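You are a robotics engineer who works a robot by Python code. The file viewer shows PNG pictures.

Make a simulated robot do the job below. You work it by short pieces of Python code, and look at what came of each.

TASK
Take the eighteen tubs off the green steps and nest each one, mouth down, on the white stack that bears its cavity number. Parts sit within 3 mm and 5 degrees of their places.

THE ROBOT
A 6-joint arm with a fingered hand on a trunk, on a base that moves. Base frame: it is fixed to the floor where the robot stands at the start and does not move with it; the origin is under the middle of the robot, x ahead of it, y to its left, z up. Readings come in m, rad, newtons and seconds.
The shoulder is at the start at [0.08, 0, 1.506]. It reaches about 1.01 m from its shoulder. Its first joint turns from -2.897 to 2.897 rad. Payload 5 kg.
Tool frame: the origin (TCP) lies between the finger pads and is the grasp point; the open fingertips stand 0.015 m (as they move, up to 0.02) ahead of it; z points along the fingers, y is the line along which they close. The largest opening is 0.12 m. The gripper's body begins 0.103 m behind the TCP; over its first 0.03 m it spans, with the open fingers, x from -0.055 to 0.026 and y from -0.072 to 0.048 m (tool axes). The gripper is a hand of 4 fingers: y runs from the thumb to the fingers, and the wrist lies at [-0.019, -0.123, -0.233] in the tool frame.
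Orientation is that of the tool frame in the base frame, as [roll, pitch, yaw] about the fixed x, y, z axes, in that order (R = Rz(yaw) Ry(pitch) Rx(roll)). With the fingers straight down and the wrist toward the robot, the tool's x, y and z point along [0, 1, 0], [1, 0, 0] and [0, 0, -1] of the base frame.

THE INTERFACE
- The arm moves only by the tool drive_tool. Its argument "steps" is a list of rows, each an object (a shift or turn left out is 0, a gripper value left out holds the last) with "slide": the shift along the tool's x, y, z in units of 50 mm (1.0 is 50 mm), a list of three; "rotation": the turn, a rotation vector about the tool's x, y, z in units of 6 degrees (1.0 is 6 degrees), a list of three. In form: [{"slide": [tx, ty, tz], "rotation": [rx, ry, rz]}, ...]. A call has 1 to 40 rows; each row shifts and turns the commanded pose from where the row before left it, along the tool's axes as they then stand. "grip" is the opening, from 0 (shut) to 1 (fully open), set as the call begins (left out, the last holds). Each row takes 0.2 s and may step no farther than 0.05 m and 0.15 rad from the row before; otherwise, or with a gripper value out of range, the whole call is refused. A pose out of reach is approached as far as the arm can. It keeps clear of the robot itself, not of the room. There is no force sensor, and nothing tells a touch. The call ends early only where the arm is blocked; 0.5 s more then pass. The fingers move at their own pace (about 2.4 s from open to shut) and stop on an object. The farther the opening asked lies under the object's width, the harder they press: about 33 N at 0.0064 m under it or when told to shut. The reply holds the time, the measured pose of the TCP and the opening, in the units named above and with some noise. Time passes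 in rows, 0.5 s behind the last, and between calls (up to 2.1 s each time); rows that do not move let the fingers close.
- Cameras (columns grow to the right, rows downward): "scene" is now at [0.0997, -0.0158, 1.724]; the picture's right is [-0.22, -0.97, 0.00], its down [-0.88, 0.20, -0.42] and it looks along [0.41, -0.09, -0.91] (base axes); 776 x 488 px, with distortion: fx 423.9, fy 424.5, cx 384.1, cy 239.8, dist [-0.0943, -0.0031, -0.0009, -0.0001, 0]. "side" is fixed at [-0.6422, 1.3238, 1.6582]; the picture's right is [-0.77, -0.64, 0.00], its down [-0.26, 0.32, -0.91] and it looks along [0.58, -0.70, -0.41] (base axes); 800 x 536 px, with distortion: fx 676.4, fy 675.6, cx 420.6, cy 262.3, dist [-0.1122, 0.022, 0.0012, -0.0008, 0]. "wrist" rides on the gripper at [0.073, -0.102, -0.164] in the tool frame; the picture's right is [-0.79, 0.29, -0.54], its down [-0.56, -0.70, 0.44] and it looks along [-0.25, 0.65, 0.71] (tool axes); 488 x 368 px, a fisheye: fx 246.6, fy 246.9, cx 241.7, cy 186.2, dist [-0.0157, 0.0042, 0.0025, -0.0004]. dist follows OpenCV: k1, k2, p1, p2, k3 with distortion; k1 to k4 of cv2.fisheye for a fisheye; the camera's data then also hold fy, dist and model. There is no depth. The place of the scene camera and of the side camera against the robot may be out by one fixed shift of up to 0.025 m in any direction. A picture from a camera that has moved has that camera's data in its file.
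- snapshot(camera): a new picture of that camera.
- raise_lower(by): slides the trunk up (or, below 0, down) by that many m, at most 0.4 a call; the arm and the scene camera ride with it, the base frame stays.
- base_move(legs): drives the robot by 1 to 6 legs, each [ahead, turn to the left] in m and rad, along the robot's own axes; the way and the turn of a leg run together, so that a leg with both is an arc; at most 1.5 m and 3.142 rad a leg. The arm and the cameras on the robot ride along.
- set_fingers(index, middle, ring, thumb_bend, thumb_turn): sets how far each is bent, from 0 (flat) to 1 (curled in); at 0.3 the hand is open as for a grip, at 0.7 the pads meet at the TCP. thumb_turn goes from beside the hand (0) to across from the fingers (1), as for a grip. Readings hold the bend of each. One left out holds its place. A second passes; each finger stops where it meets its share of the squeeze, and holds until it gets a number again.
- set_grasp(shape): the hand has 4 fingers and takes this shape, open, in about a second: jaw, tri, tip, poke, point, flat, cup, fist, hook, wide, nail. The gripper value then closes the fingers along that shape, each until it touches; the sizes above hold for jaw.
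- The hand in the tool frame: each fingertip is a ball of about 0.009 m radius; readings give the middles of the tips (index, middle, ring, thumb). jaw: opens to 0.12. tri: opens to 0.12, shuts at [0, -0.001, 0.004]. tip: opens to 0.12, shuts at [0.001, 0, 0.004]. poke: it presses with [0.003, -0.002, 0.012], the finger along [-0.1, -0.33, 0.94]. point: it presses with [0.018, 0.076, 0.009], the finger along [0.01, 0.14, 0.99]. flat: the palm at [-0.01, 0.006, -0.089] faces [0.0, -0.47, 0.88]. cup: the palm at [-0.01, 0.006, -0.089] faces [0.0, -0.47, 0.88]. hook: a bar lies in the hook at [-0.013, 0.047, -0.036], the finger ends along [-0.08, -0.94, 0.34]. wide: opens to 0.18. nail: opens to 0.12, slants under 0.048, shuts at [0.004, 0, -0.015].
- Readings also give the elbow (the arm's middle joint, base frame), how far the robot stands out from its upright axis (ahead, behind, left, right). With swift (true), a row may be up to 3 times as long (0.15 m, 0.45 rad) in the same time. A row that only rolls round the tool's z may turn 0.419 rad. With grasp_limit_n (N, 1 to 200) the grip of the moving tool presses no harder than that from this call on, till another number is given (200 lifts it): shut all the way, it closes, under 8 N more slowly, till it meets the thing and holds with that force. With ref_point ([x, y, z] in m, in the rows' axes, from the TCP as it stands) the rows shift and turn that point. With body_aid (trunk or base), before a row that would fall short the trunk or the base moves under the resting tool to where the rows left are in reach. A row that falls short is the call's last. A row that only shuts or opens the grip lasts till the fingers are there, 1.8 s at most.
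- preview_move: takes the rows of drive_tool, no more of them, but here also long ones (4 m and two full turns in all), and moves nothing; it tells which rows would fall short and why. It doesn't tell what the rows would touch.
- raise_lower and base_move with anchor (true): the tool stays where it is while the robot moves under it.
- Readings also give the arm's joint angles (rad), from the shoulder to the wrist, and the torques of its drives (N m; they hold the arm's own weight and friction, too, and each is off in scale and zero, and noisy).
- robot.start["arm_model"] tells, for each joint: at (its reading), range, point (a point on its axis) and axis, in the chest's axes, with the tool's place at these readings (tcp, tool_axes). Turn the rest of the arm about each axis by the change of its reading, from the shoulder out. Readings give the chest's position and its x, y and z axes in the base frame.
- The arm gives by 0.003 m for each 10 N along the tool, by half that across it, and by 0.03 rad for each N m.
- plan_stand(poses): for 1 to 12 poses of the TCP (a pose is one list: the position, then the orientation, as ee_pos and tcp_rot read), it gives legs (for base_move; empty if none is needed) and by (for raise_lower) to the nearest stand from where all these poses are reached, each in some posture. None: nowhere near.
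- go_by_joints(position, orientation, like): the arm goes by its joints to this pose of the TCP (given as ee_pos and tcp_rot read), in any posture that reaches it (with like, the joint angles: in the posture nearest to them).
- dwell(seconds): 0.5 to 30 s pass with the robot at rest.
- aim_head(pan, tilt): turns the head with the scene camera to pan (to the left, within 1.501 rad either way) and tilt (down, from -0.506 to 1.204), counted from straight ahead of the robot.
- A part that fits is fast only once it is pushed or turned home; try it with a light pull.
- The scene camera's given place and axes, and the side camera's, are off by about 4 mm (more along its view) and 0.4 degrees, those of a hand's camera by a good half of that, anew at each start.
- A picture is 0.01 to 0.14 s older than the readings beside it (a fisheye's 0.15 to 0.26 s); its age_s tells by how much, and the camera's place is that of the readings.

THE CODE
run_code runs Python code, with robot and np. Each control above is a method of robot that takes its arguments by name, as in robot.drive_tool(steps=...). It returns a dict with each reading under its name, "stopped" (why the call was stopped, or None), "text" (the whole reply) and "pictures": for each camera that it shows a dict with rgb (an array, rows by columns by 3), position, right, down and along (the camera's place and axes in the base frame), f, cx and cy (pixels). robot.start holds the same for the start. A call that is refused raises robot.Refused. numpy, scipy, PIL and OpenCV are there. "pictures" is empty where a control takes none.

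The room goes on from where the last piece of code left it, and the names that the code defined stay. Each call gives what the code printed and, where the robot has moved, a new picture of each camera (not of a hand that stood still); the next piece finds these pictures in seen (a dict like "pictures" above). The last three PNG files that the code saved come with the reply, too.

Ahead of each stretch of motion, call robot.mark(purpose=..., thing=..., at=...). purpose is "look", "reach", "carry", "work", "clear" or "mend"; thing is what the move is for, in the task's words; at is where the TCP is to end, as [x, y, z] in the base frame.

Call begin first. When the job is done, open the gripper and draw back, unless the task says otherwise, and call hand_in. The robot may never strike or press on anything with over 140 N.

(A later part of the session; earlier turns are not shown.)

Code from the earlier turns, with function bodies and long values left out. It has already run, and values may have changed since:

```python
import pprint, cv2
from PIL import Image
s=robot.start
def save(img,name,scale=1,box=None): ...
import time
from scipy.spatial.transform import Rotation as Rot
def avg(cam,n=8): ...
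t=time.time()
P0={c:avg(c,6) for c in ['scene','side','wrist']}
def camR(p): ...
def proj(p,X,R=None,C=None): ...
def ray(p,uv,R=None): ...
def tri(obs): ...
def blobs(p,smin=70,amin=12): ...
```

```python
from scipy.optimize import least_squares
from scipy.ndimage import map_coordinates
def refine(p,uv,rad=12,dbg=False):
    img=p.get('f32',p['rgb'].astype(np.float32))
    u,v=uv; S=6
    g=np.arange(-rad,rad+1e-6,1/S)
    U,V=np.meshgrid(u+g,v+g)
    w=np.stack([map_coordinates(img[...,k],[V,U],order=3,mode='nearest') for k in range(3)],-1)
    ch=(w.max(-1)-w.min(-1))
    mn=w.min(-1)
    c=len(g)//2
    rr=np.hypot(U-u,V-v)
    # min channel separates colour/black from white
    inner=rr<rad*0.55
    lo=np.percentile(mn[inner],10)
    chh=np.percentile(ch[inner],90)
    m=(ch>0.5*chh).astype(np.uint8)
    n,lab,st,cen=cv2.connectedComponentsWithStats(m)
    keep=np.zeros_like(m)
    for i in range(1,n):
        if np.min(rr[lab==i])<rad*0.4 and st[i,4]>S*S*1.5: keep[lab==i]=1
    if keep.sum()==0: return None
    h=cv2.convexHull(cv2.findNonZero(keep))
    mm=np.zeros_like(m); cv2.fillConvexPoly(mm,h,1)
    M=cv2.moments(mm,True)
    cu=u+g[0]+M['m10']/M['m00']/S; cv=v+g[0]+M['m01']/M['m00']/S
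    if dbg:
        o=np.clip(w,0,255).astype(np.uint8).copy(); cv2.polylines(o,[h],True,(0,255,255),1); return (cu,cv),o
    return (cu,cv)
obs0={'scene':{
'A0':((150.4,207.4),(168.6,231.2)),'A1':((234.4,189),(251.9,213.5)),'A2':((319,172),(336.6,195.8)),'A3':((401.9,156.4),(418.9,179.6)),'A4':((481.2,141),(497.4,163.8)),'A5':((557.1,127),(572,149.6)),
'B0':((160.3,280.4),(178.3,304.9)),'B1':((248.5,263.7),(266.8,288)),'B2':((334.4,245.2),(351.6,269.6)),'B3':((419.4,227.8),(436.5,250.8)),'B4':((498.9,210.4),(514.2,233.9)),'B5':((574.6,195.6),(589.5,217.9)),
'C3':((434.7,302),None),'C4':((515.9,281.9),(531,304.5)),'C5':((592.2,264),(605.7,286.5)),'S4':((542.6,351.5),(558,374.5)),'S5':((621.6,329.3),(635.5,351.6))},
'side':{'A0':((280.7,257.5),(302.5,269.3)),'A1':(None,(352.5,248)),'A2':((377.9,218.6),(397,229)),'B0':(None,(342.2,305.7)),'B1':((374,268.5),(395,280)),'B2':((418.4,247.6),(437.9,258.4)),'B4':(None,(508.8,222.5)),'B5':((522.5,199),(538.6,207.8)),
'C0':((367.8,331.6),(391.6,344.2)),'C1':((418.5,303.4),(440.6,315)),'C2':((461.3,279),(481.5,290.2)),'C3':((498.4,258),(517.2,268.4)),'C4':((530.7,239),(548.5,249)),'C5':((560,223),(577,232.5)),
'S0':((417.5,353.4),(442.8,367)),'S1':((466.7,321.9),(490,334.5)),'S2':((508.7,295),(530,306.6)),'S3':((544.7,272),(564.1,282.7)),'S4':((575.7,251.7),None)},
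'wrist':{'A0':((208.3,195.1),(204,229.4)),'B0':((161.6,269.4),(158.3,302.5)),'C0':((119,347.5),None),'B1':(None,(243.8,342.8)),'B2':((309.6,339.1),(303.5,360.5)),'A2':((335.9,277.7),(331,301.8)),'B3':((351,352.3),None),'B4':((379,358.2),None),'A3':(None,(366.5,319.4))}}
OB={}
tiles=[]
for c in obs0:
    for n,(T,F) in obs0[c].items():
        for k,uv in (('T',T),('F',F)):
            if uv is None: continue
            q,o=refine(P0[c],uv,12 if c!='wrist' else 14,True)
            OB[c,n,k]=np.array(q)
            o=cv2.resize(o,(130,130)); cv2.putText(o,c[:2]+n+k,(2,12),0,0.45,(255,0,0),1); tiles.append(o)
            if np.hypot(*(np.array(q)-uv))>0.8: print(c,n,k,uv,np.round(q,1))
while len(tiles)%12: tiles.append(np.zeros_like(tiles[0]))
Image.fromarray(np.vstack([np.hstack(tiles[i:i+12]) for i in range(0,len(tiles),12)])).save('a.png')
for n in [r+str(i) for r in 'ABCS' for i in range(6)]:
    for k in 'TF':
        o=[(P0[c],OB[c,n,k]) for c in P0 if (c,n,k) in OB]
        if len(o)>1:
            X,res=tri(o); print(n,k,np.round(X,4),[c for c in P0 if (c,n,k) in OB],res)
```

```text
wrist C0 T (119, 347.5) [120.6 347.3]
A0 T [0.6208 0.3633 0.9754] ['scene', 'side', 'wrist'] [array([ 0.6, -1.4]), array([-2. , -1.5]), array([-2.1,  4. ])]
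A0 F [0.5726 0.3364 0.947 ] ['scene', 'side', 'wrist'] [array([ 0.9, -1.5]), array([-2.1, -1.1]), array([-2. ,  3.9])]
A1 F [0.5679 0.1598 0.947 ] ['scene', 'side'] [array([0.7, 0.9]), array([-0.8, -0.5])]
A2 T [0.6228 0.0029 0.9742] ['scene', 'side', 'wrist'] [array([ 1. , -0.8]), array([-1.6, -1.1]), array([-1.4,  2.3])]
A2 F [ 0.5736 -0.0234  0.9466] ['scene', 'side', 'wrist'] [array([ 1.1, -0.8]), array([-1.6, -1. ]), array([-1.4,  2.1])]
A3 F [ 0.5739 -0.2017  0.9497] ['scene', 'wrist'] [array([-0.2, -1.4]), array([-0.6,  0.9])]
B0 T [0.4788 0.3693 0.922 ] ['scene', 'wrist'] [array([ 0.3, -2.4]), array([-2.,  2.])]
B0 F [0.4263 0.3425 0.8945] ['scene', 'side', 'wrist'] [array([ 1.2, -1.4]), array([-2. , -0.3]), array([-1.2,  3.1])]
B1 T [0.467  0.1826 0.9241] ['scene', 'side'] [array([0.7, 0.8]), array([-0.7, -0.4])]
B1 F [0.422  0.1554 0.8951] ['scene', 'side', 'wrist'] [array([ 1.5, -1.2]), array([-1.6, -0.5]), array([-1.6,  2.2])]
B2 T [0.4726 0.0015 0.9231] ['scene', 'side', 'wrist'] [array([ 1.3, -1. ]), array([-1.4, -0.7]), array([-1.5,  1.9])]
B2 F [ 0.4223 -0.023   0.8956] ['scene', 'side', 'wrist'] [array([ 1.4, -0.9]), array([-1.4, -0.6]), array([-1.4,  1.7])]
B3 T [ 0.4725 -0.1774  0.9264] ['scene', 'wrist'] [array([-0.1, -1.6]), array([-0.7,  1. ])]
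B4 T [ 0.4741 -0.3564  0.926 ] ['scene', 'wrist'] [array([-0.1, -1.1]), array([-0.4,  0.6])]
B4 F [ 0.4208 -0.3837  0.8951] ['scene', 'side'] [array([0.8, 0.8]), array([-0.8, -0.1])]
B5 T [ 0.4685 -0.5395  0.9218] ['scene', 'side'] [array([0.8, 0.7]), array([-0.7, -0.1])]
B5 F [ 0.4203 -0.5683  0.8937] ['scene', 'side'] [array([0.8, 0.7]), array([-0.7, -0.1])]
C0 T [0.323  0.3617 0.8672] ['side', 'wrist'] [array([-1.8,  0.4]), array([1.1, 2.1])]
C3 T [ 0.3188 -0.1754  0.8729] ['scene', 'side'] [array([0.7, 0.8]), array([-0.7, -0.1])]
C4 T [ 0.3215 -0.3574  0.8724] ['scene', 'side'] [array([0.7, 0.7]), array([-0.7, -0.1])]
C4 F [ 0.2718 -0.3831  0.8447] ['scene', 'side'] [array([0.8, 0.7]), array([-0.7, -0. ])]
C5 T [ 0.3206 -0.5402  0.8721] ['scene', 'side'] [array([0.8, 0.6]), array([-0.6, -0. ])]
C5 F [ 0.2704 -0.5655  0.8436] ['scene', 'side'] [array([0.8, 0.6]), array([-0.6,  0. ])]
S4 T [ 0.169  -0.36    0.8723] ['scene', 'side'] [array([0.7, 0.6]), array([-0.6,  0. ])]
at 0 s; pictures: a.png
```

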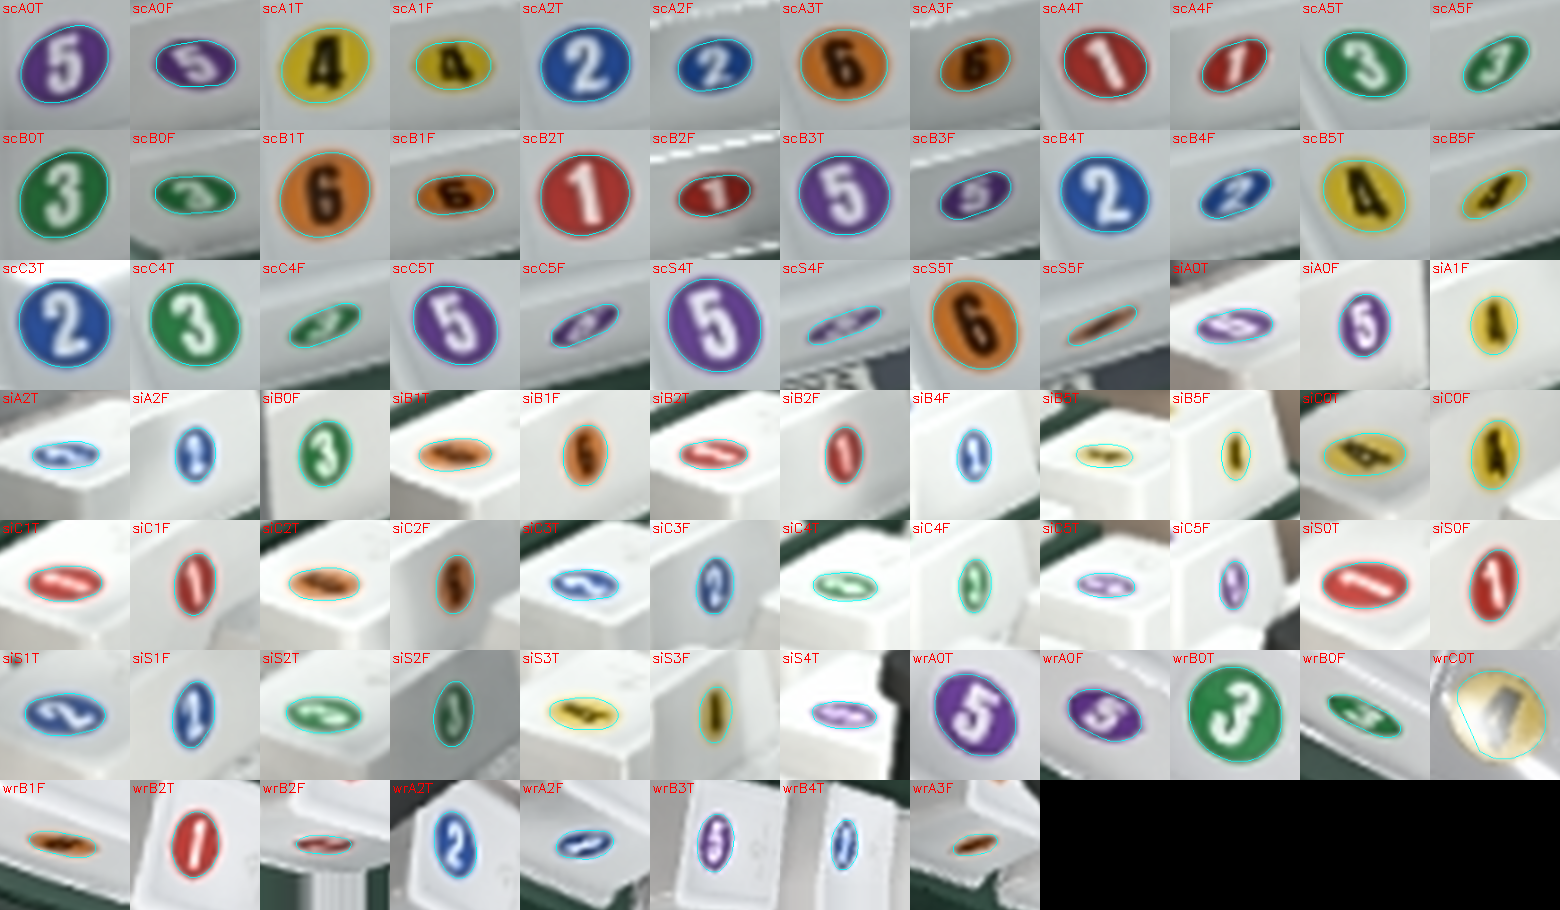

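```python
names=[r+str(i) for r in 'ABCS' for i in range(6)]
num=dict(zip(names,[5,4,2,6,1,3, 3,6,1,5,2,4, 4,1,6,2,3,5, 1,2,3,4,5,6]))
OB.pop(('wrist','C0','T'),None)
def Rz(a): c,s=np.cos(a),np.sin(a); return np.array([[c,-s,0],[s,c,0],[0,0,1.]])
x0=[]
for n in names:
    r='ABCS'.index(n[0]); x0+= [0.62-0.15*r,0.337-0.18*int(n[1]),0]
x0+=[0.975,0.925,0.875,0.875]  # top z
x0+=[0.025,0.049,0.028]        # ty, fx, fz
x0+=[0]*18+[0]*3
x0=np.array(x0,float)
cams=['scene','side','wrist']
def unpack(x):
    tp=x[:72].reshape(24,3); z=x[72:76]; lab=x[76:79]; cp=x[79:97].reshape(3,6); sh=x[97:100]
    return tp,z,lab,cp,sh
def campose(c,cp,sh):
    i=cams.index(c); p=P0[c]
    return Rot.from_rotvec(cp[i,3:]).as_matrix()@camR(p), p['position']+cp[i,:3]+(sh if c!='wrist' else 0)
def res(x,sig=0.15):
    tp,z,lab,cp,sh=unpack(x); out=[]
    CP={c:campose(c,cp,sh) for c in cams}
    for (c,n,k),uv in OB.items():
        i=names.index(n); L=np.array([0,lab[0],0]) if k=='T' else np.array([-lab[1],0,-lab[2]])
        X=Rz(tp[i,2])@L+[tp[i,0],tp[i,1],z[i//6]]
        out+=list((proj(P0[c],X,*CP[c])-uv)/sig)
    out+=list(cp[:2,:3].ravel()/0.004)+list(cp[:2,3:].ravel()/0.005)+list(cp[2,:3]/0.002)+list(cp[2,3:]/0.004)+list(sh/0.015)
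    out+=list(tp[:,2]/0.05)
    return np.array(out)
so=least_squares(res,x0,x_scale='jac')
tp,z,lab,cp,sh=unpack(so.x)
r=res(so.x)[:2*len(OB)]*0.15; print('rms',r.std(),abs(r).max())
cov=np.linalg.inv(so.jac.T@so.jac); sd=np.sqrt(np.diag(cov))
for i,n in enumerate(names): print(n,num[n],np.round(tp[i,:2],4),round(np.degrees(tp[i,2]),1),np.round(sd[3*i:3*i+3]*[1e3,1e3,57.3],1))
print(z,sd[72:76],lab);print(np.round(cp,4),sh)
```

```text
rms 0.03583799340109845 0.144940660475811
A0 5 [0.6272 0.3383] 1.3 [2.5 2.2 0.7]
A1 4 [0.6274 0.1591] -1.7 [2.6 2.4 0.7]
A2 2 [ 0.6279 -0.0203] 0.2 [2.7 2.8 0.7]
A3 6 [ 0.6272 -0.199 ] 1.7 [3.  3.3 0.8]
A4 1 [ 0.6284 -0.3792] 1.3 [3.2 3.9 0.8]
A5 3 [ 0.6289 -0.5631] 1.5 [3.5 4.7 0.8]
B0 3 [0.4811 0.3427] -1.1 [2.4 2.1 0.7]
B1 6 [0.477  0.1579] -0.3 [2.5 2.4 0.7]
B2 1 [ 0.4772 -0.0205] -1.7 [2.6 2.8 0.7]
B3 5 [ 0.4776 -0.2011] 1.8 [2.8 3.3 0.8]
B4 2 [ 0.478  -0.3791] -0.4 [3.  3.9 0.8]
B5 4 [ 0.4761 -0.5582] 2.4 [3.3 4.6 0.8]
C0 4 [0.3265 0.3411] 1.1 [2.5 2.3 1. ]
C1 1 [0.3267 0.1592] 0.9 [2.6 2.5 1.2]
C2 6 [ 0.3271 -0.0196] -0.9 [2.7 2.9 1.3]
C3 2 [ 0.3272 -0.1978] -1.8 [2.8 3.3 1.2]
C4 3 [ 0.3298 -0.3782] -0.5 [3.  3.8 0.8]
C5 5 [ 0.3275 -0.5589] -1.7 [3.2 4.5 0.8]
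S0 1 [0.1772 0.3406] -0.4 [2.7 2.4 1. ]
S1 2 [0.1776 0.1599] -0.4 [2.7 2.6 1.1]
S2 3 [ 0.1783 -0.0203] 0.0 [2.8 3.  1.2]
S3 4 [ 0.1779 -0.2007] -0.5 [2.9 3.6 1.4]
S4 5 [ 0.1781 -0.3805] -0.3 [3.  3.9 0.8]
S5 6 [ 0.1783 -0.5609] -0.5 [3.3 4.5 0.8]
[0.98257304 0.93275552 0.88295674 0.8831107 ] [0.00259474 0.00263015 0.00275398 0.00284653] [0.02552253 0.04940524 0.02710157]
[[-0.0001 -0.0006 -0.001   0.0034  0.0021 -0.0023]
 [ 0.0008  0.0005  0.0014  0.0007 -0.0018  0.0001]
 [-0.0002  0.     -0.0001 -0.004  -0.0017  0.0026]] [ 0.01095204 -0.00073924  0.00627761]
at 0 s; pictures: none, as the robot has not moved
```

```python
so=least_squares(lambda x:res(x,0.05),so.x,x_scale='jac')
tp,z,lab,cp,sh=unpack(so.x)
cov=np.linalg.inv(so.jac.T@so.jac); sd=np.sqrt(np.diag(cov))
print(z,sd[72:76],lab,sh); print(np.round(tp[18:],4)); print(np.round(sd[54:72].reshape(6,3),4))
PC={}
for c in cams:
    R,C=campose(c,cp,sh); q=dict(P0[c]); q['position']=C; q['right'],q['down'],q['along']=R.T; PC[c]=q
def rrect(a,b,r,zz,n=6):
    pts=[]
    for (sx,sy,a0) in [(1,1,0),(-1,1,90),(-1,-1,180),(1,-1,270)]:
        for t in np.radians(a0+np.linspace(0,90,n)):
            pts.append([sx*(a-r)+r*np.cos(t),sy*(b-r)+r*np.sin(t),zz])
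    return np.array(pts)
def dens(P,step=0.006):
    out=[]
    for i in range(len(P)):
        a,b=P[i],P[(i+1)%len(P)]; n=max(1,int(np.linalg.norm(b-a)/step))
        for t in np.arange(n)/n: out.append(a+(b-a)*t)
    return np.array(out)
def tubW(n,L):
    i=names.index(n); return L@Rz(tp[i,2]).T+[tp[i,0],tp[i,1],z[i//6]]
def overlay(p,polys,box,S,name=None):
    x0,y0,x1,y1=box
    im=cv2.resize(np.ascontiguousarray(p['rgb'][y0:y1,x0:x1]),None,fx=S,fy=S,interpolation=cv2.INTER_CUBIC)
    for P,col in polys:
        uv=(proj(p,P)-[x0,y0]+0.5)*S-0.5
        if len(P)==1: cv2.circle(im,tuple(np.round(uv[0]).astype(int)),3,col,-1)
        else: cv2.polylines(im,[np.round(uv*16).astype(np.int32)],True,col,1,cv2.LINE_AA,4)
    if name: Image.fromarray(im).save(name)
    return im
def tubpolys(n,sp):
    at,bt,ab,bb,af,bf,H=sp
    return [(tubW(n,dens(rrect(at,bt,0.006,0))),(255,0,0)),(tubW(n,dens(rrect(ab,bb,0.01,-H+0.002))),(0,0,255)),(tubW(n,dens(rrect(af,bf,0.013,-H))),(255,0,255))]
sp=(0.042,0.059,0.06,0.077,0.064,0.081,0.075)
pl=sum([tubpolys(n,sp) for n in names],[])
overlay(PC['scene'],pl,(200,130,480,300),6,'a.png')
overlay(PC['wrist'],pl,(90,150,270,340),7,'b.png')
overlay(PC['side'],pl,(320,240,520,430),7,'c.png');
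```

```text
[0.98298944 0.9331603  0.88338107 0.88348234] [0.00247381 0.00250508 0.00260416 0.00264854] [0.02549167 0.04939675 0.02708694] [ 0.01186615 -0.00102037  0.00654718]
[[ 1.777e-01  3.405e-01 -7.300e-03]
 [ 1.782e-01  1.599e-01 -6.800e-03]
 [ 1.788e-01 -2.030e-02  5.000e-04]
 [ 1.784e-01 -2.006e-01 -1.150e-02]
 [ 1.786e-01 -3.803e-01 -5.500e-03]
 [ 1.787e-01 -5.607e-01 -9.200e-03]]
[[0.0024 0.0022 0.0113]
 [0.0025 0.0024 0.0117]
 [0.0026 0.0027 0.0123]
 [0.0028 0.0032 0.0129]
 [0.003  0.0037 0.0106]
 [0.0032 0.0042 0.0107]]
at 0 s; pictures: a.png, b.png, c.png
```

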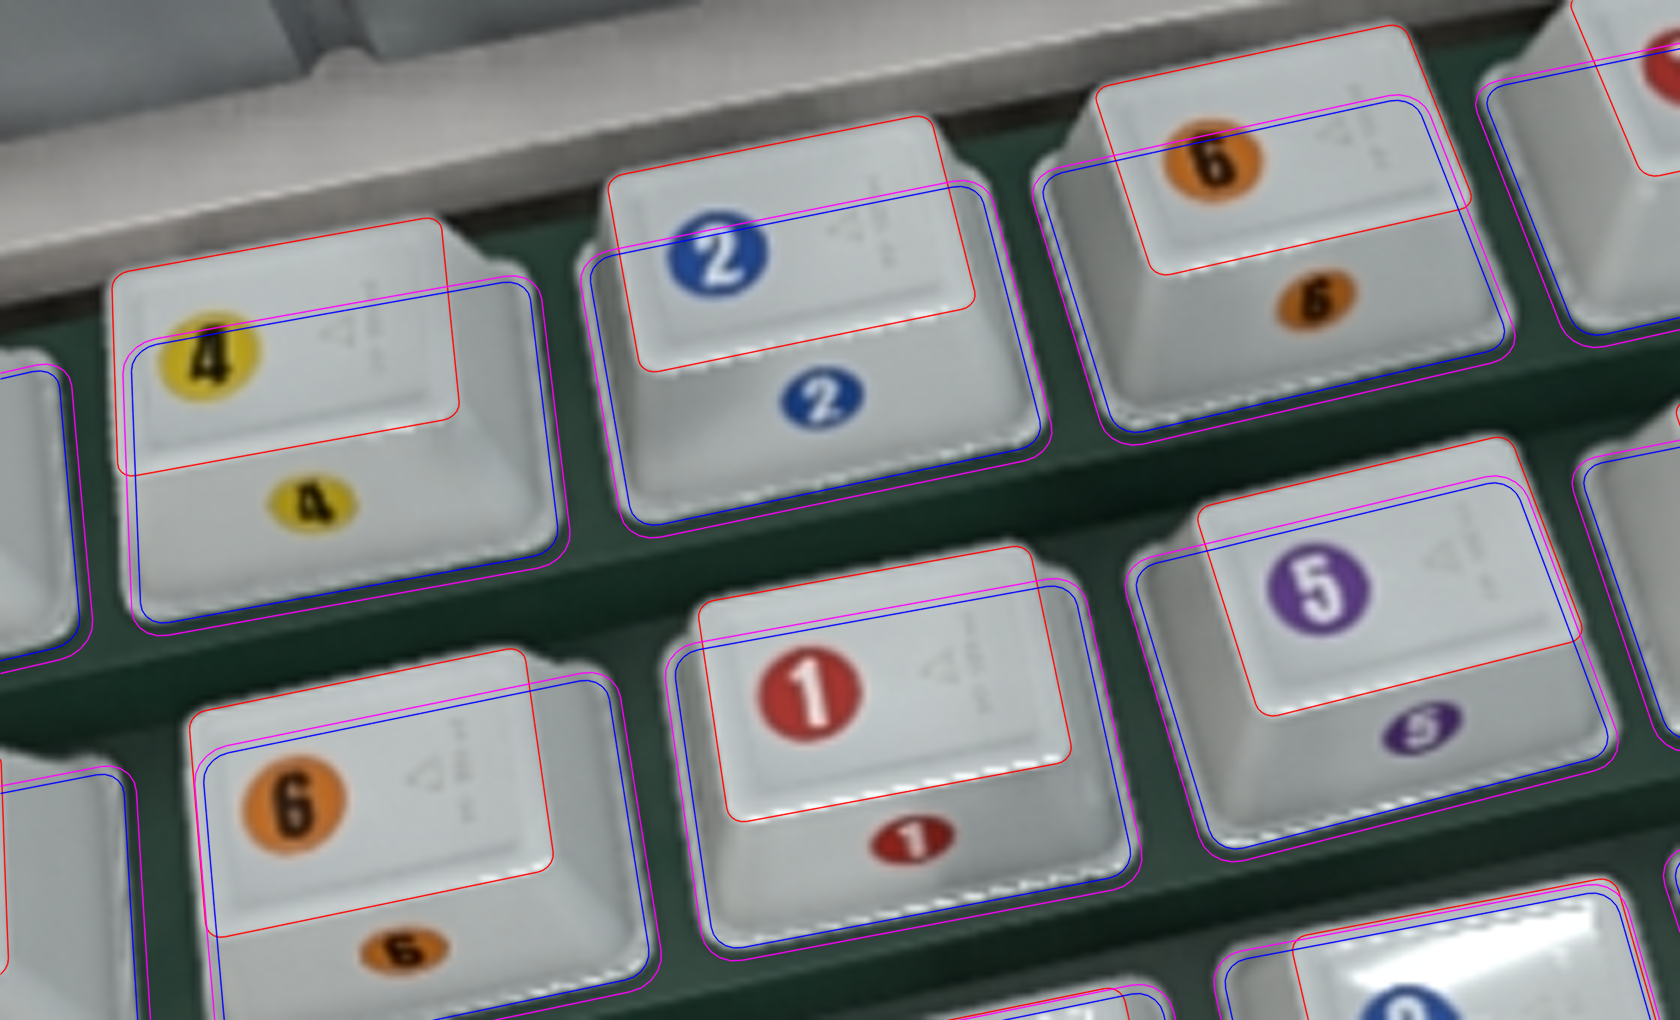

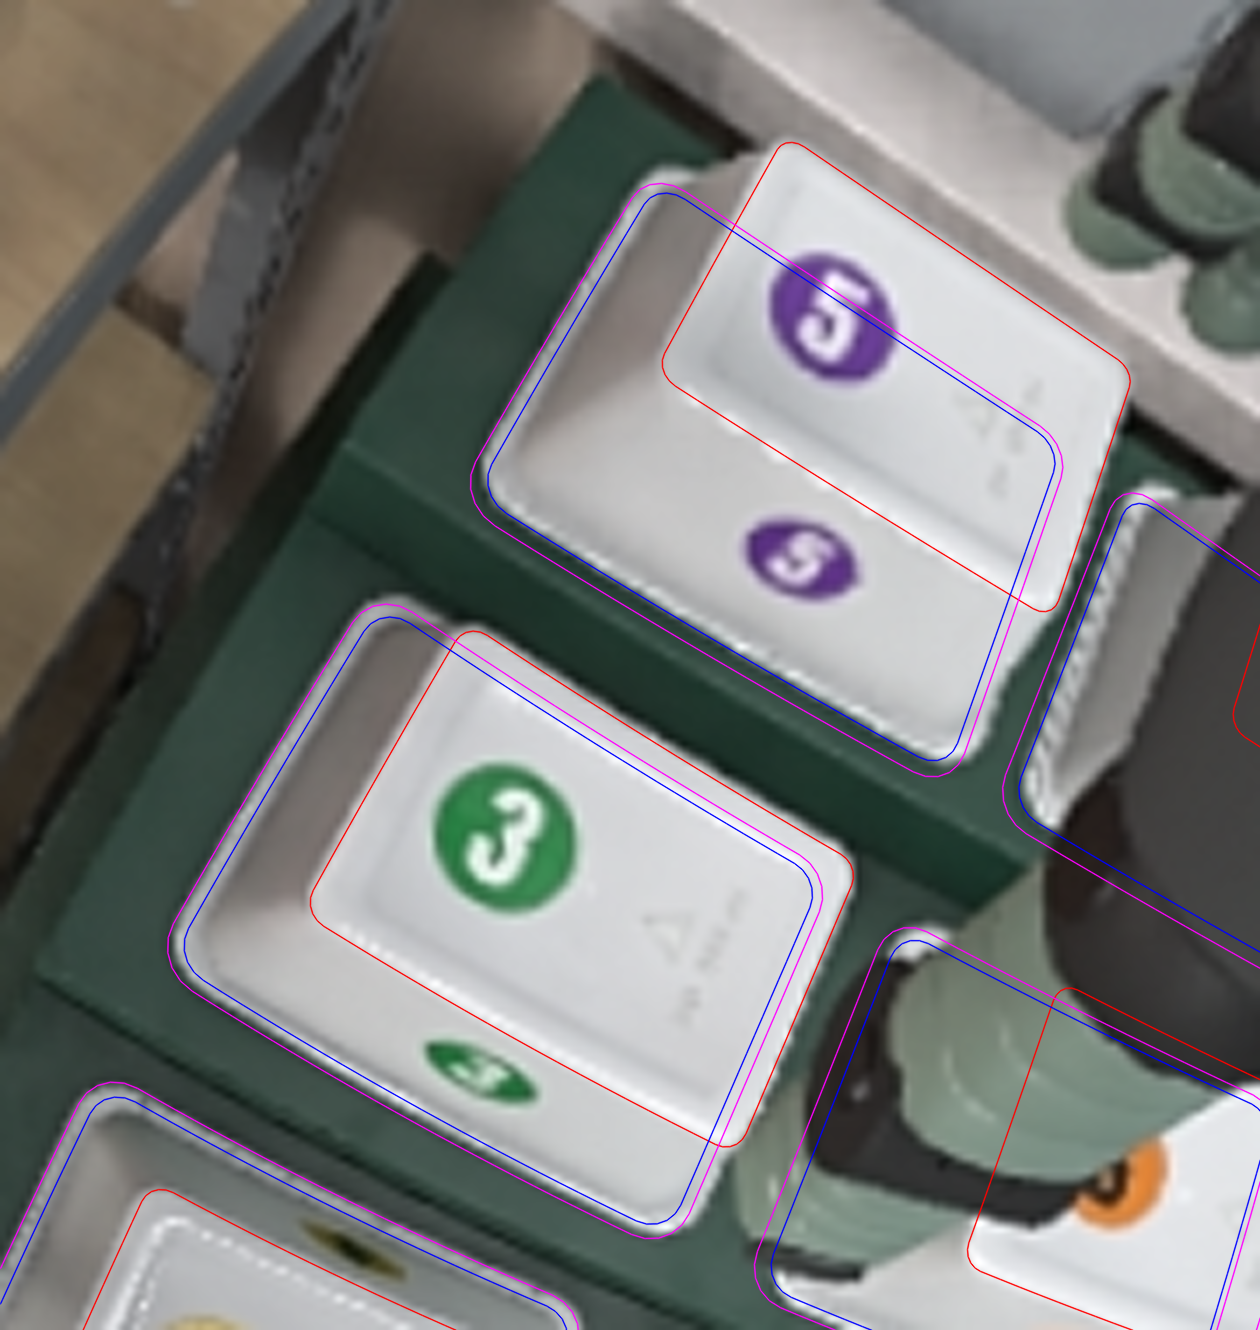

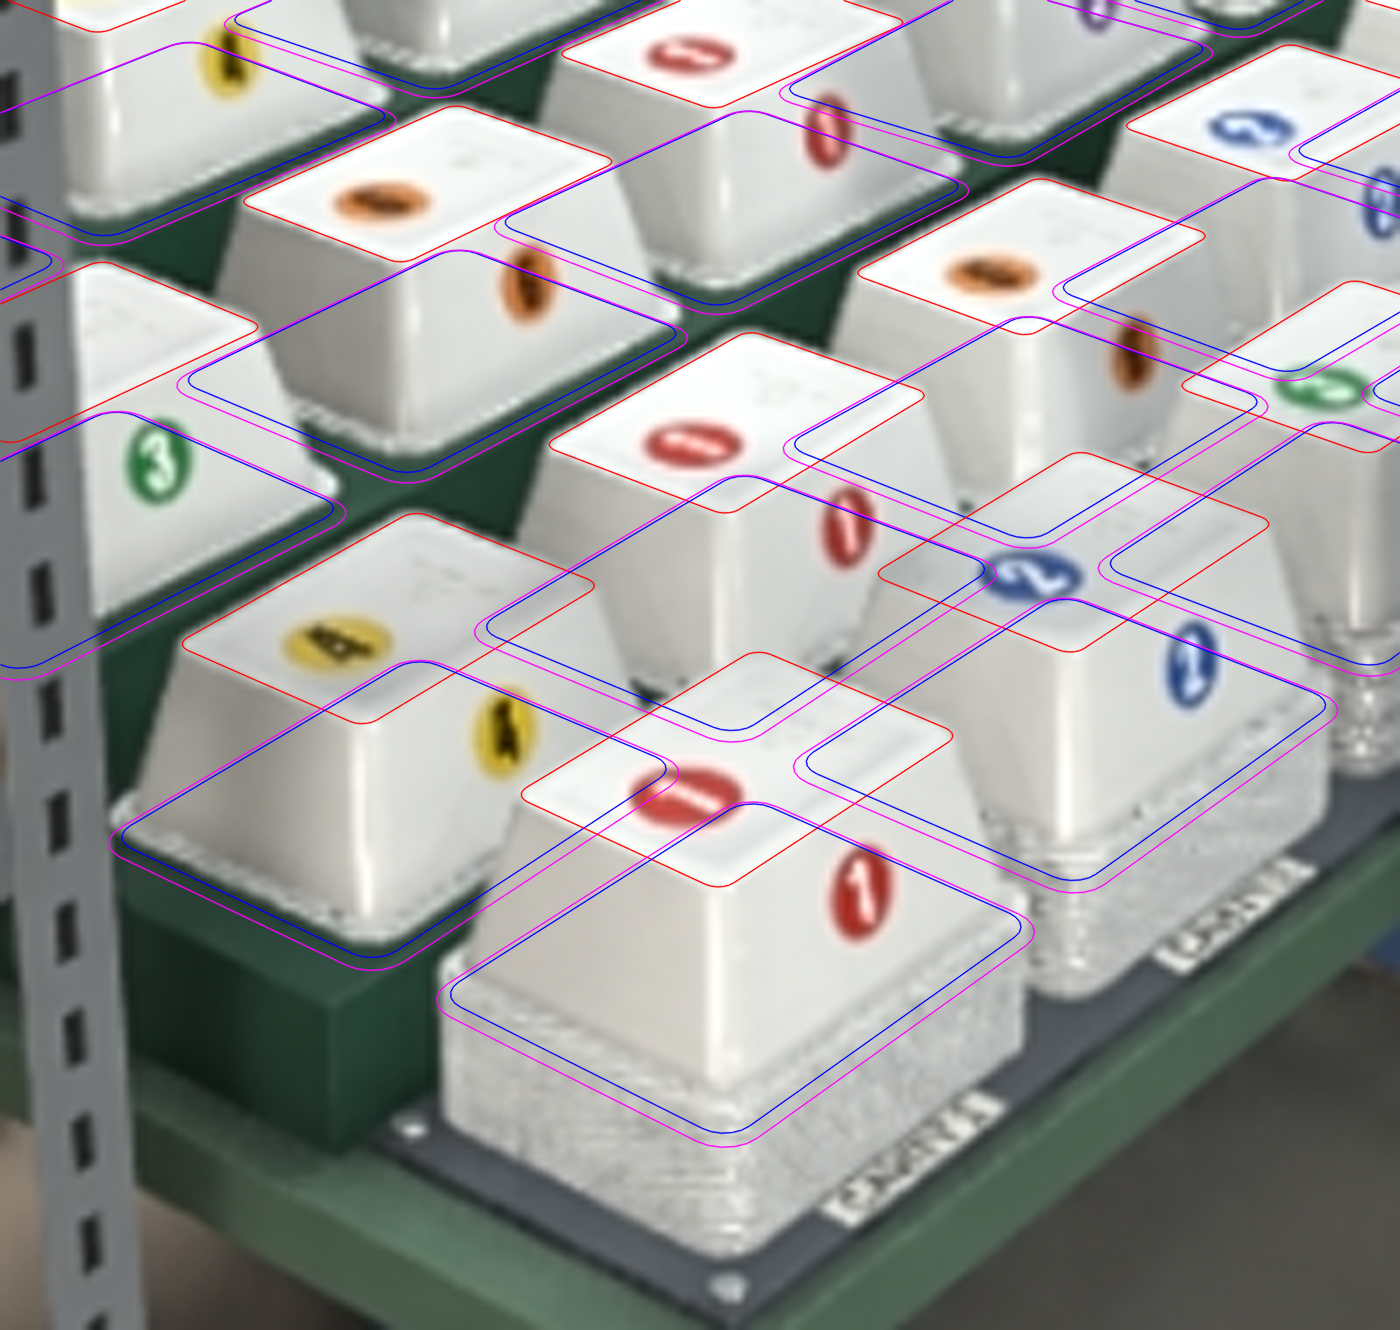

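```python
sp=(0.0425,0.060,0.058,0.0755,0.0625,0.080,0.065)
pl=sum([tubpolys(n,sp) for n in names],[])
def onplane(p,uv,ax,val):
    d=ray(p,uv)[0]; t=(val-p['position'][ax])/d[ax]; return p['position']+t*d
zA=z[0]-0.065
for nm,zz,xx in (('A',z[0],0.628),('B',z[1],0.478),('C',z[2],0.328)):
    pl.append((dens(np.array([[xx-.075,0.45,zz-.065],[xx-.075,-0.67,zz-.065],[xx+.075,-0.67,zz-.065],[xx+.075,0.45,zz-.065]])),(255,255,0)))
overlay(PC['scene'],pl,(110,90,680,400),3,'a.png')
overlay(PC['side'],pl,(300,240,520,450),6,'b.png')
save(P0['side']['rgb'],'c.png',2)
# shelf features
print('red box corner top', tri([(PC['side'],(296,292)),(PC['wrist'],(95.5,90.5))]))
print('red box corner', tri([(PC['side'],(209,253.5)),(PC['wrist'],(95.5,90.5))]))
print('post', [np.round(onplane(PC['side'],(325,352),2,zz),3) for zz in (0.9,0.95,1.0,1.05)])
```

```text
red box corner top (array([0.46245417, 0.52842942, 1.08433068]), [array([-30.1, -33.5]), array([-26.2,  89.1])])
red box corner (array([0.57975047, 0.59354002, 1.08692855]), [array([-0.6, -0.6]), array([-0.3,  1.4])])
post [array([0.316, 0.508, 0.9  ]), array([0.255, 0.561, 0.95 ]), array([0.193, 0.615, 1.   ]), array([0.131, 0.668, 1.05 ])]
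at 0 s; pictures: a.png, b.png, c.png
```

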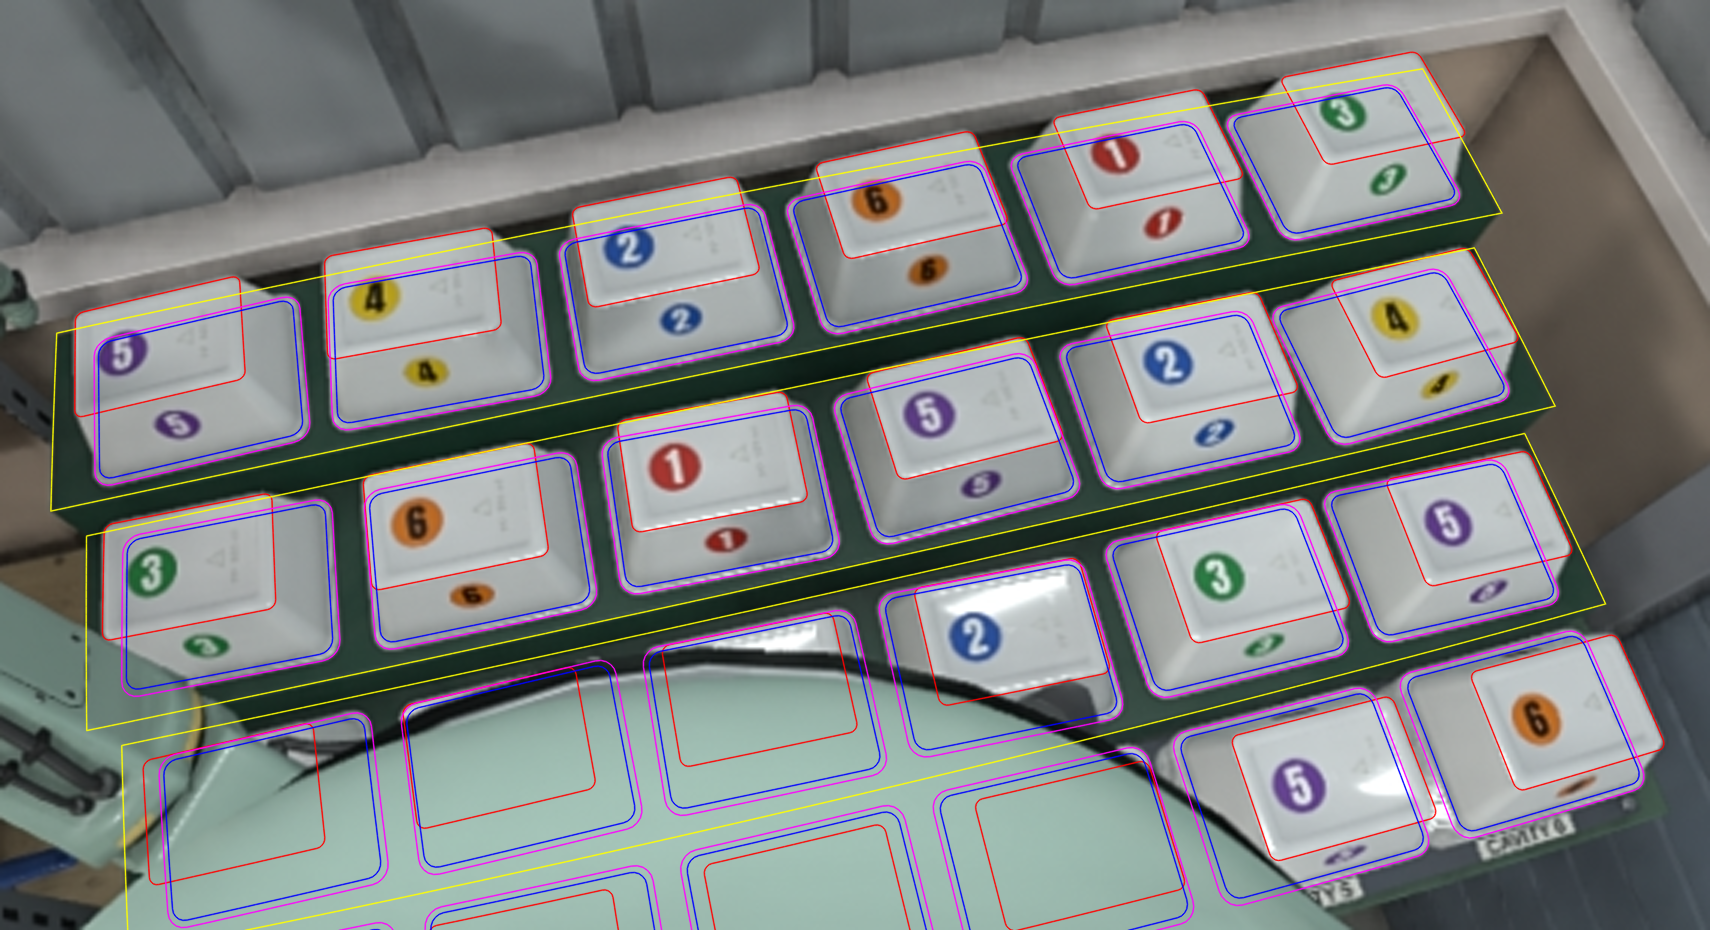

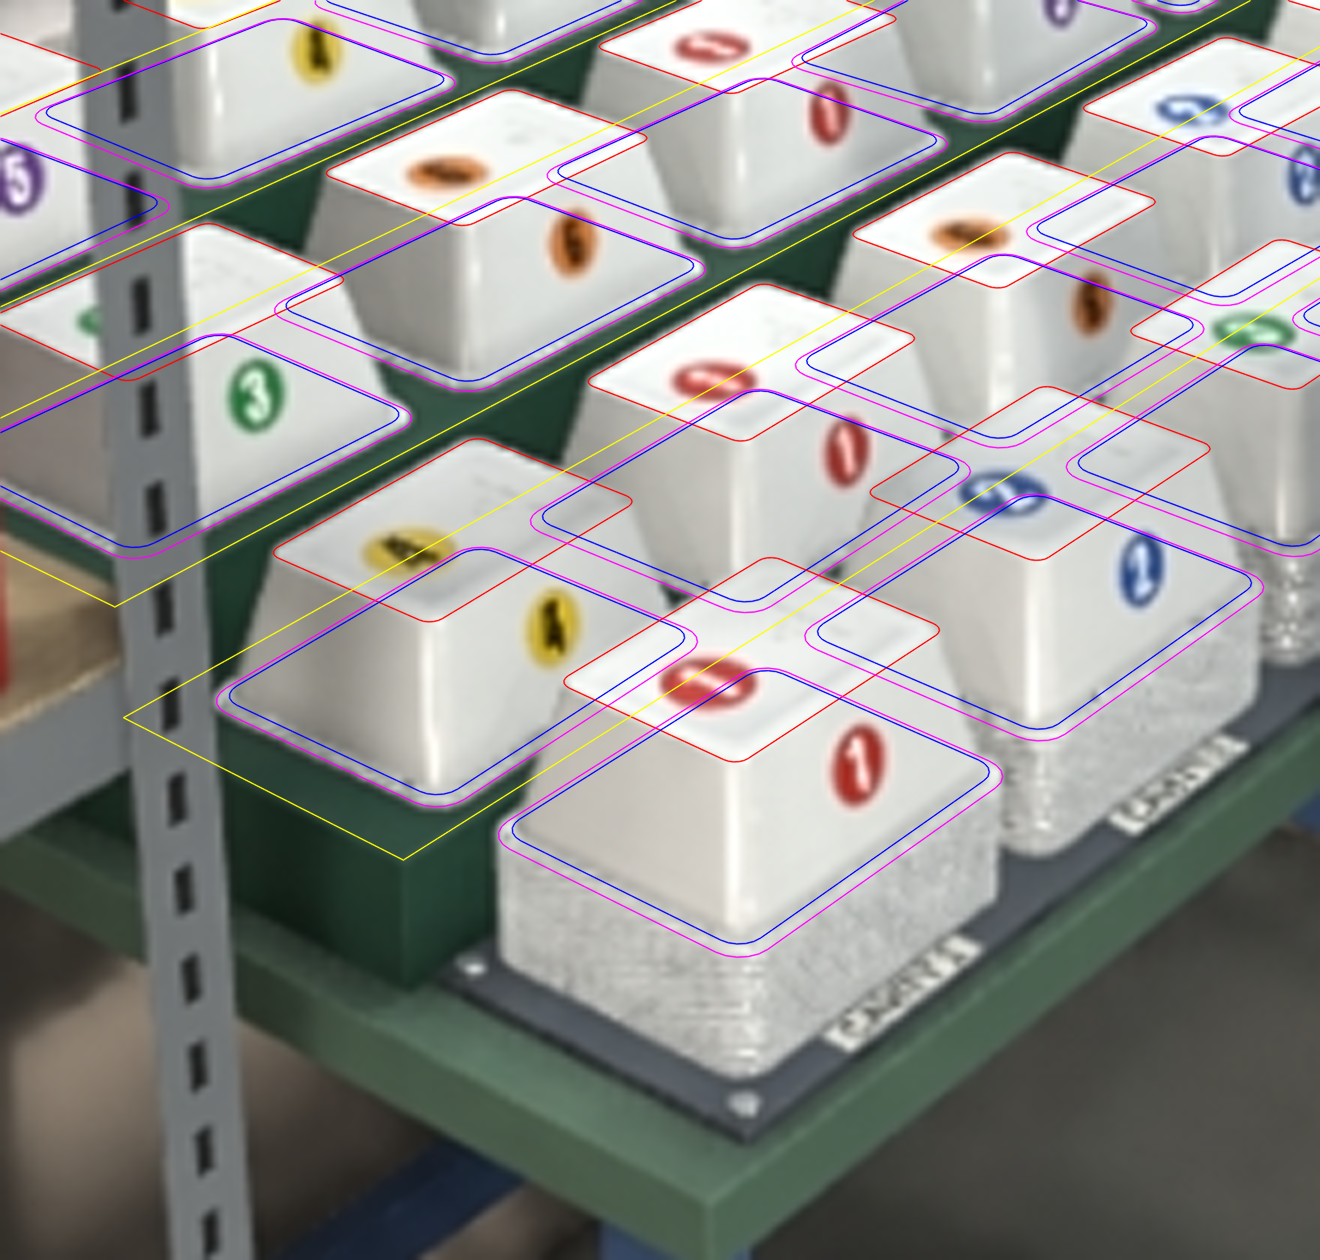

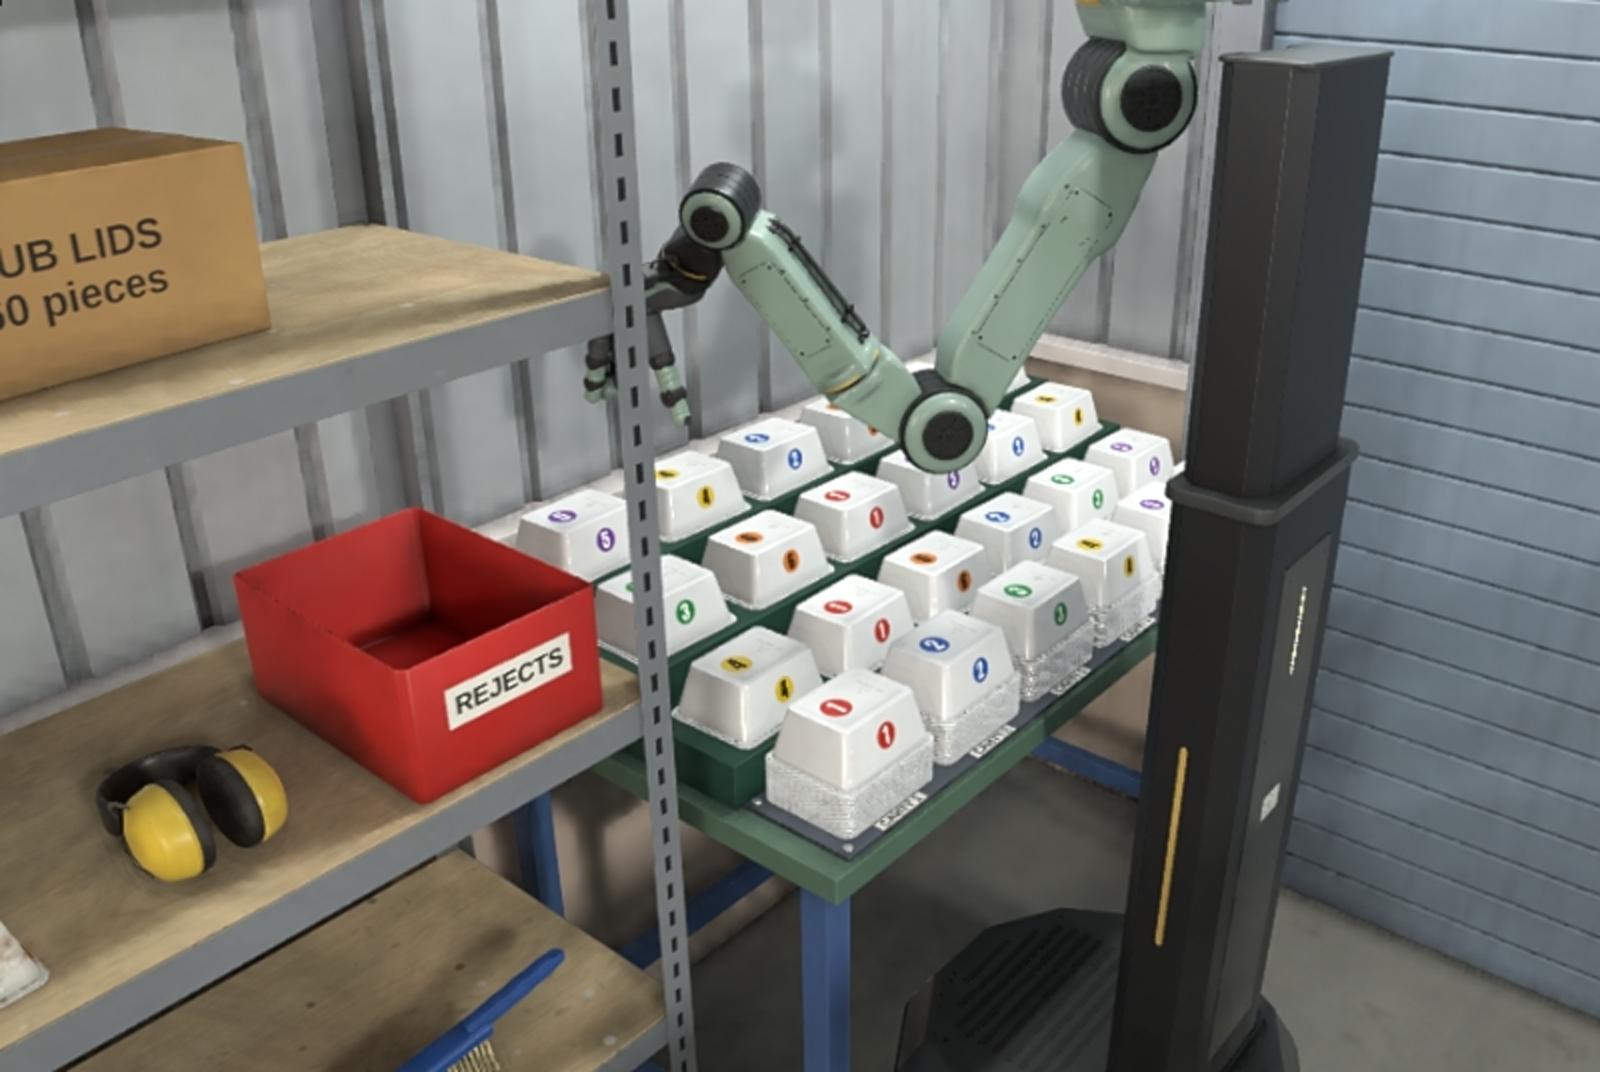

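```python
AM=robot.start['arm_model']
q0=np.array(AM['at']); PT=np.array(AM['point']); AX=np.array(AM['axis']); RNG=np.array(AM['range'])
for i in range(7):
    if np.linalg.norm(AX[i])>0: AX[i]/=np.linalg.norm(AX[i])
T0=np.eye(4); U,_,Vt=np.linalg.svd(np.array(AM['tool_axes']).T); T0[:3,:3]=U@Vt; T0[:3,3]=AM['tcp']
JI=[0,1,3,4,5,6]
CH=np.array([0,0,1.5057])
def rotm(a,t):
    K=np.array([[0,-a[2],a[1]],[a[2],0,-a[0]],[-a[1],a[0],0]]); return np.eye(3)+np.sin(t)*K+(1-np.cos(t))*K@K
def fk(q,ch=None):
    ch=CH if ch is None else ch
    R=np.eye(3); t=np.array(ch,float); pts=[];axs=[]
    for i in JI:
        pts.append(R@PT[i]+t); axs.append(R@AX[i])
        Ri=rotm(AX[i],q[i]-q0[i]); t=t+R@(PT[i]-Ri@PT[i]); R=R@Ri
    return R@T0[:3,3]+t,R@T0[:3,:3],np.array(pts),np.array(axs)
def ik(p,R,q,ch=None,it=60):
    q=np.array(q,float)
    for k in range(it):
        pp,RR,pts,axs=fk(q,ch)
        e=np.r_[p-pp,0.3*Rot.from_matrix(R@RR.T).as_rotvec()]
        if np.linalg.norm(e)<1e-6: break
        J=np.vstack([np.cross(axs,pp-pts).T,0.3*axs.T])
        dq=J.T@np.linalg.solve(J@J.T+1e-5*np.eye(6),e)
        m=np.abs(dq).max()
        if m>0.3: dq*=0.3/m
        q[JI]+=dq
    return q,np.linalg.norm(e)
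RD=np.array([[0,1,0],[1,0,0],[0,0,-1.]])
def Ry(a): c,s=np.cos(a),np.sin(a); return np.array([[c,0,s],[0,1,0],[-s,0,c]])
def Rx(a): c,s=np.cos(a),np.sin(a); return np.array([[1,0,0],[0,c,-s],[0,s,c]])
print(fk(q0)[2])
def seed(p,R,ch=None):
    ch=CH if ch is None else ch
    w=p+R@np.array([-0.019,-0.123,-0.233]); h=np.arctan2(w[1]-ch[1],w[0]-ch[0]-0.08)
    out=[]
    for q5,q6,q7 in [(0,-1,0),(1,-1,1),(-1,-1,-1),(1,-1,-1),(-1,-1,1),(0,1,0),(1,1,1),(-1,1,-1),(1,1,-1),(-1,1,1)]:
        q,e=ik(p,R,[-h,0,0,1.5,q5,q6,q7],ch)
        q=(q+np.pi)%(2*np.pi)-np.pi
        if e<1e-4 and not any(np.abs(q-o).max()<1e-2 for o in out): out.append(q)
    return out
for n in names:
    i=names.index(n); p=np.array([tp[i,0],tp[i,1]+0.008,z[i//6]-0.02])
    sols=seed(p,RD)
    print(n,[ (np.round(q[JI],2).tolist(),np.round(fk(q)[2][2],2).tolist()) for q in sols if q[5]<0 and q[3]>0])
# ledge line
def lineplane(p,uvs):
    d=ray(p,uvs); n=np.linalg.svd(d)[2][-1]; return n,n@p['position']
# rays projected on xz
def xz(p,uv):
    d=ray(p,uv)[0]; n=np.array([d[2],-d[0]]); n/=np.linalg.norm(n); return n,n@p['position'][[0,2]]
for a,b in [((380,133.5),(200,165)),((380,119),(200,146))]:
    n1,d1=xz(PC['scene'],a); n2,d2=xz(PC['wrist'],b); print('ledge',np.linalg.solve([n1,n2],[d1,d2]))
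for zz in (1.45,1.5,1.55):
    print(zz,[np.round(onplane(PC['side'],np.array(uv)/2,2,zz),3) for uv in [(1222,58),(1318,66),(1392,52)]])
```

```text
[[ 7.9900e-02 -2.0000e-04  1.6108e+00]
 [ 7.9900e-02 -2.0000e-04  1.5058e+00]
 [ 2.0600e-01  1.5950e-01  1.1510e+00]
 [ 2.6530e-01  2.3460e-01  1.2156e+00]
 [ 3.5020e-01  3.4220e-01  1.4017e+00]
 [ 3.9230e-01  3.4220e-01  1.3458e+00]]
A0 [([-0.66, 0.41, 1.42, -0.39, -1.31, 0.66], [0.24, 0.12, 1.15])]
A1 [([-0.33, 0.2, 1.73, -0.21, -1.31, 0.32], [0.19, 0.04, 1.11])]
A2 [([0.07, 0.14, 1.8, 0.05, -1.3, -0.07], [0.18, -0.01, 1.11])]
A3 [([0.46, 0.25, 1.65, 0.28, -1.32, -0.45], [0.21, -0.06, 1.12])]
A4 [([0.74, 0.52, 1.23, 0.44, -1.28, -0.77], [0.25, -0.16, 1.17])]
A5 []
B0 [([-0.87, 0.13, 1.66, -0.49, -1.37, 0.86], [0.14, 0.07, 1.11])]
B1 [([-0.49, -0.16, 1.99, -0.3, -1.25, 0.5], [0.06, -0.01, 1.1])]
B2 [([0.12, -0.25, 2.06, 0.07, -1.17, -0.12], [0.02, 0.01, 1.1])]
B3 [([0.66, -0.07, 1.9, 0.39, -1.31, -0.66], [0.09, -0.01, 1.1])]
B4 [([0.96, 0.25, 1.51, 0.52, -1.38, -0.96], [0.16, -0.11, 1.12])]
B5 [([1.12, 0.72, 0.72, 0.62, -1.21, -1.28], [0.21, -0.27, 1.23])]
C0 [([-1.21, -0.07, 1.75, -0.6, -1.45, 1.21], [0.08, 0.01, 1.1])]
C1 [([-0.87, -0.46, 2.07, -0.52, -1.2, 0.96], [-0.02, -0.11, 1.12])]
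C2 [([0.24, -0.63, 2.14, 0.19, -0.89, -0.31], [-0.12, 0.05, 1.15])]
C3 [([1.03, -0.34, 1.99, 0.56, -1.32, -1.08], [0.03, 0.08, 1.11])]
C4 [([1.25, 0.07, 1.6, 0.61, -1.46, -1.26], [0.1, -0.06, 1.1])]
C5 [([1.35, 0.57, 0.85, 0.65, -1.32, -1.49], [0.13, -0.25, 1.18])]
S0 [([-1.65, -0.12, 1.81, -0.65, -1.71, 1.56], [0.08, -0.01, 1.1])]
S1 [([-1.74, -0.57, 2.12, -0.64, -1.65, 1.72], [0.11, -0.19, 1.14])]
S2 [([2.22, -0.86, 2.2, 0.51, -1.75, -2.23], [0.25, 0.22, 1.21])]
S3 [([1.69, -0.41, 2.04, 0.65, -1.68, -1.63], [0.09, 0.13, 1.12])]
S4 [([1.63, 0.03, 1.65, 0.65, -1.69, -1.56], [0.08, -0.05, 1.1])]
S5 [([1.61, 0.53, 0.92, 0.65, -1.5, -1.67], [0.07, -0.24, 1.17])]
ledge [0.92665893 0.69011828]
ledge [0.87465861 0.81851285]
1.45 [array([ 0.469, -1.084,  1.45 ]), array([ 0.286, -1.086,  1.45 ]), array([ 0.305, -1.537,  1.45 ])]
1.5 [array([ 0.214, -0.527,  1.5  ]), array([ 0.074, -0.528,  1.5  ]), array([ 0.089, -0.875,  1.5  ])]
1.55 [array([-0.04,  0.03,  1.55]), array([-0.138,  0.029,  1.55 ]), array([-0.127, -0.213,  1.55 ])]
at 0 s; pictures: none, as the robot has not moved
```

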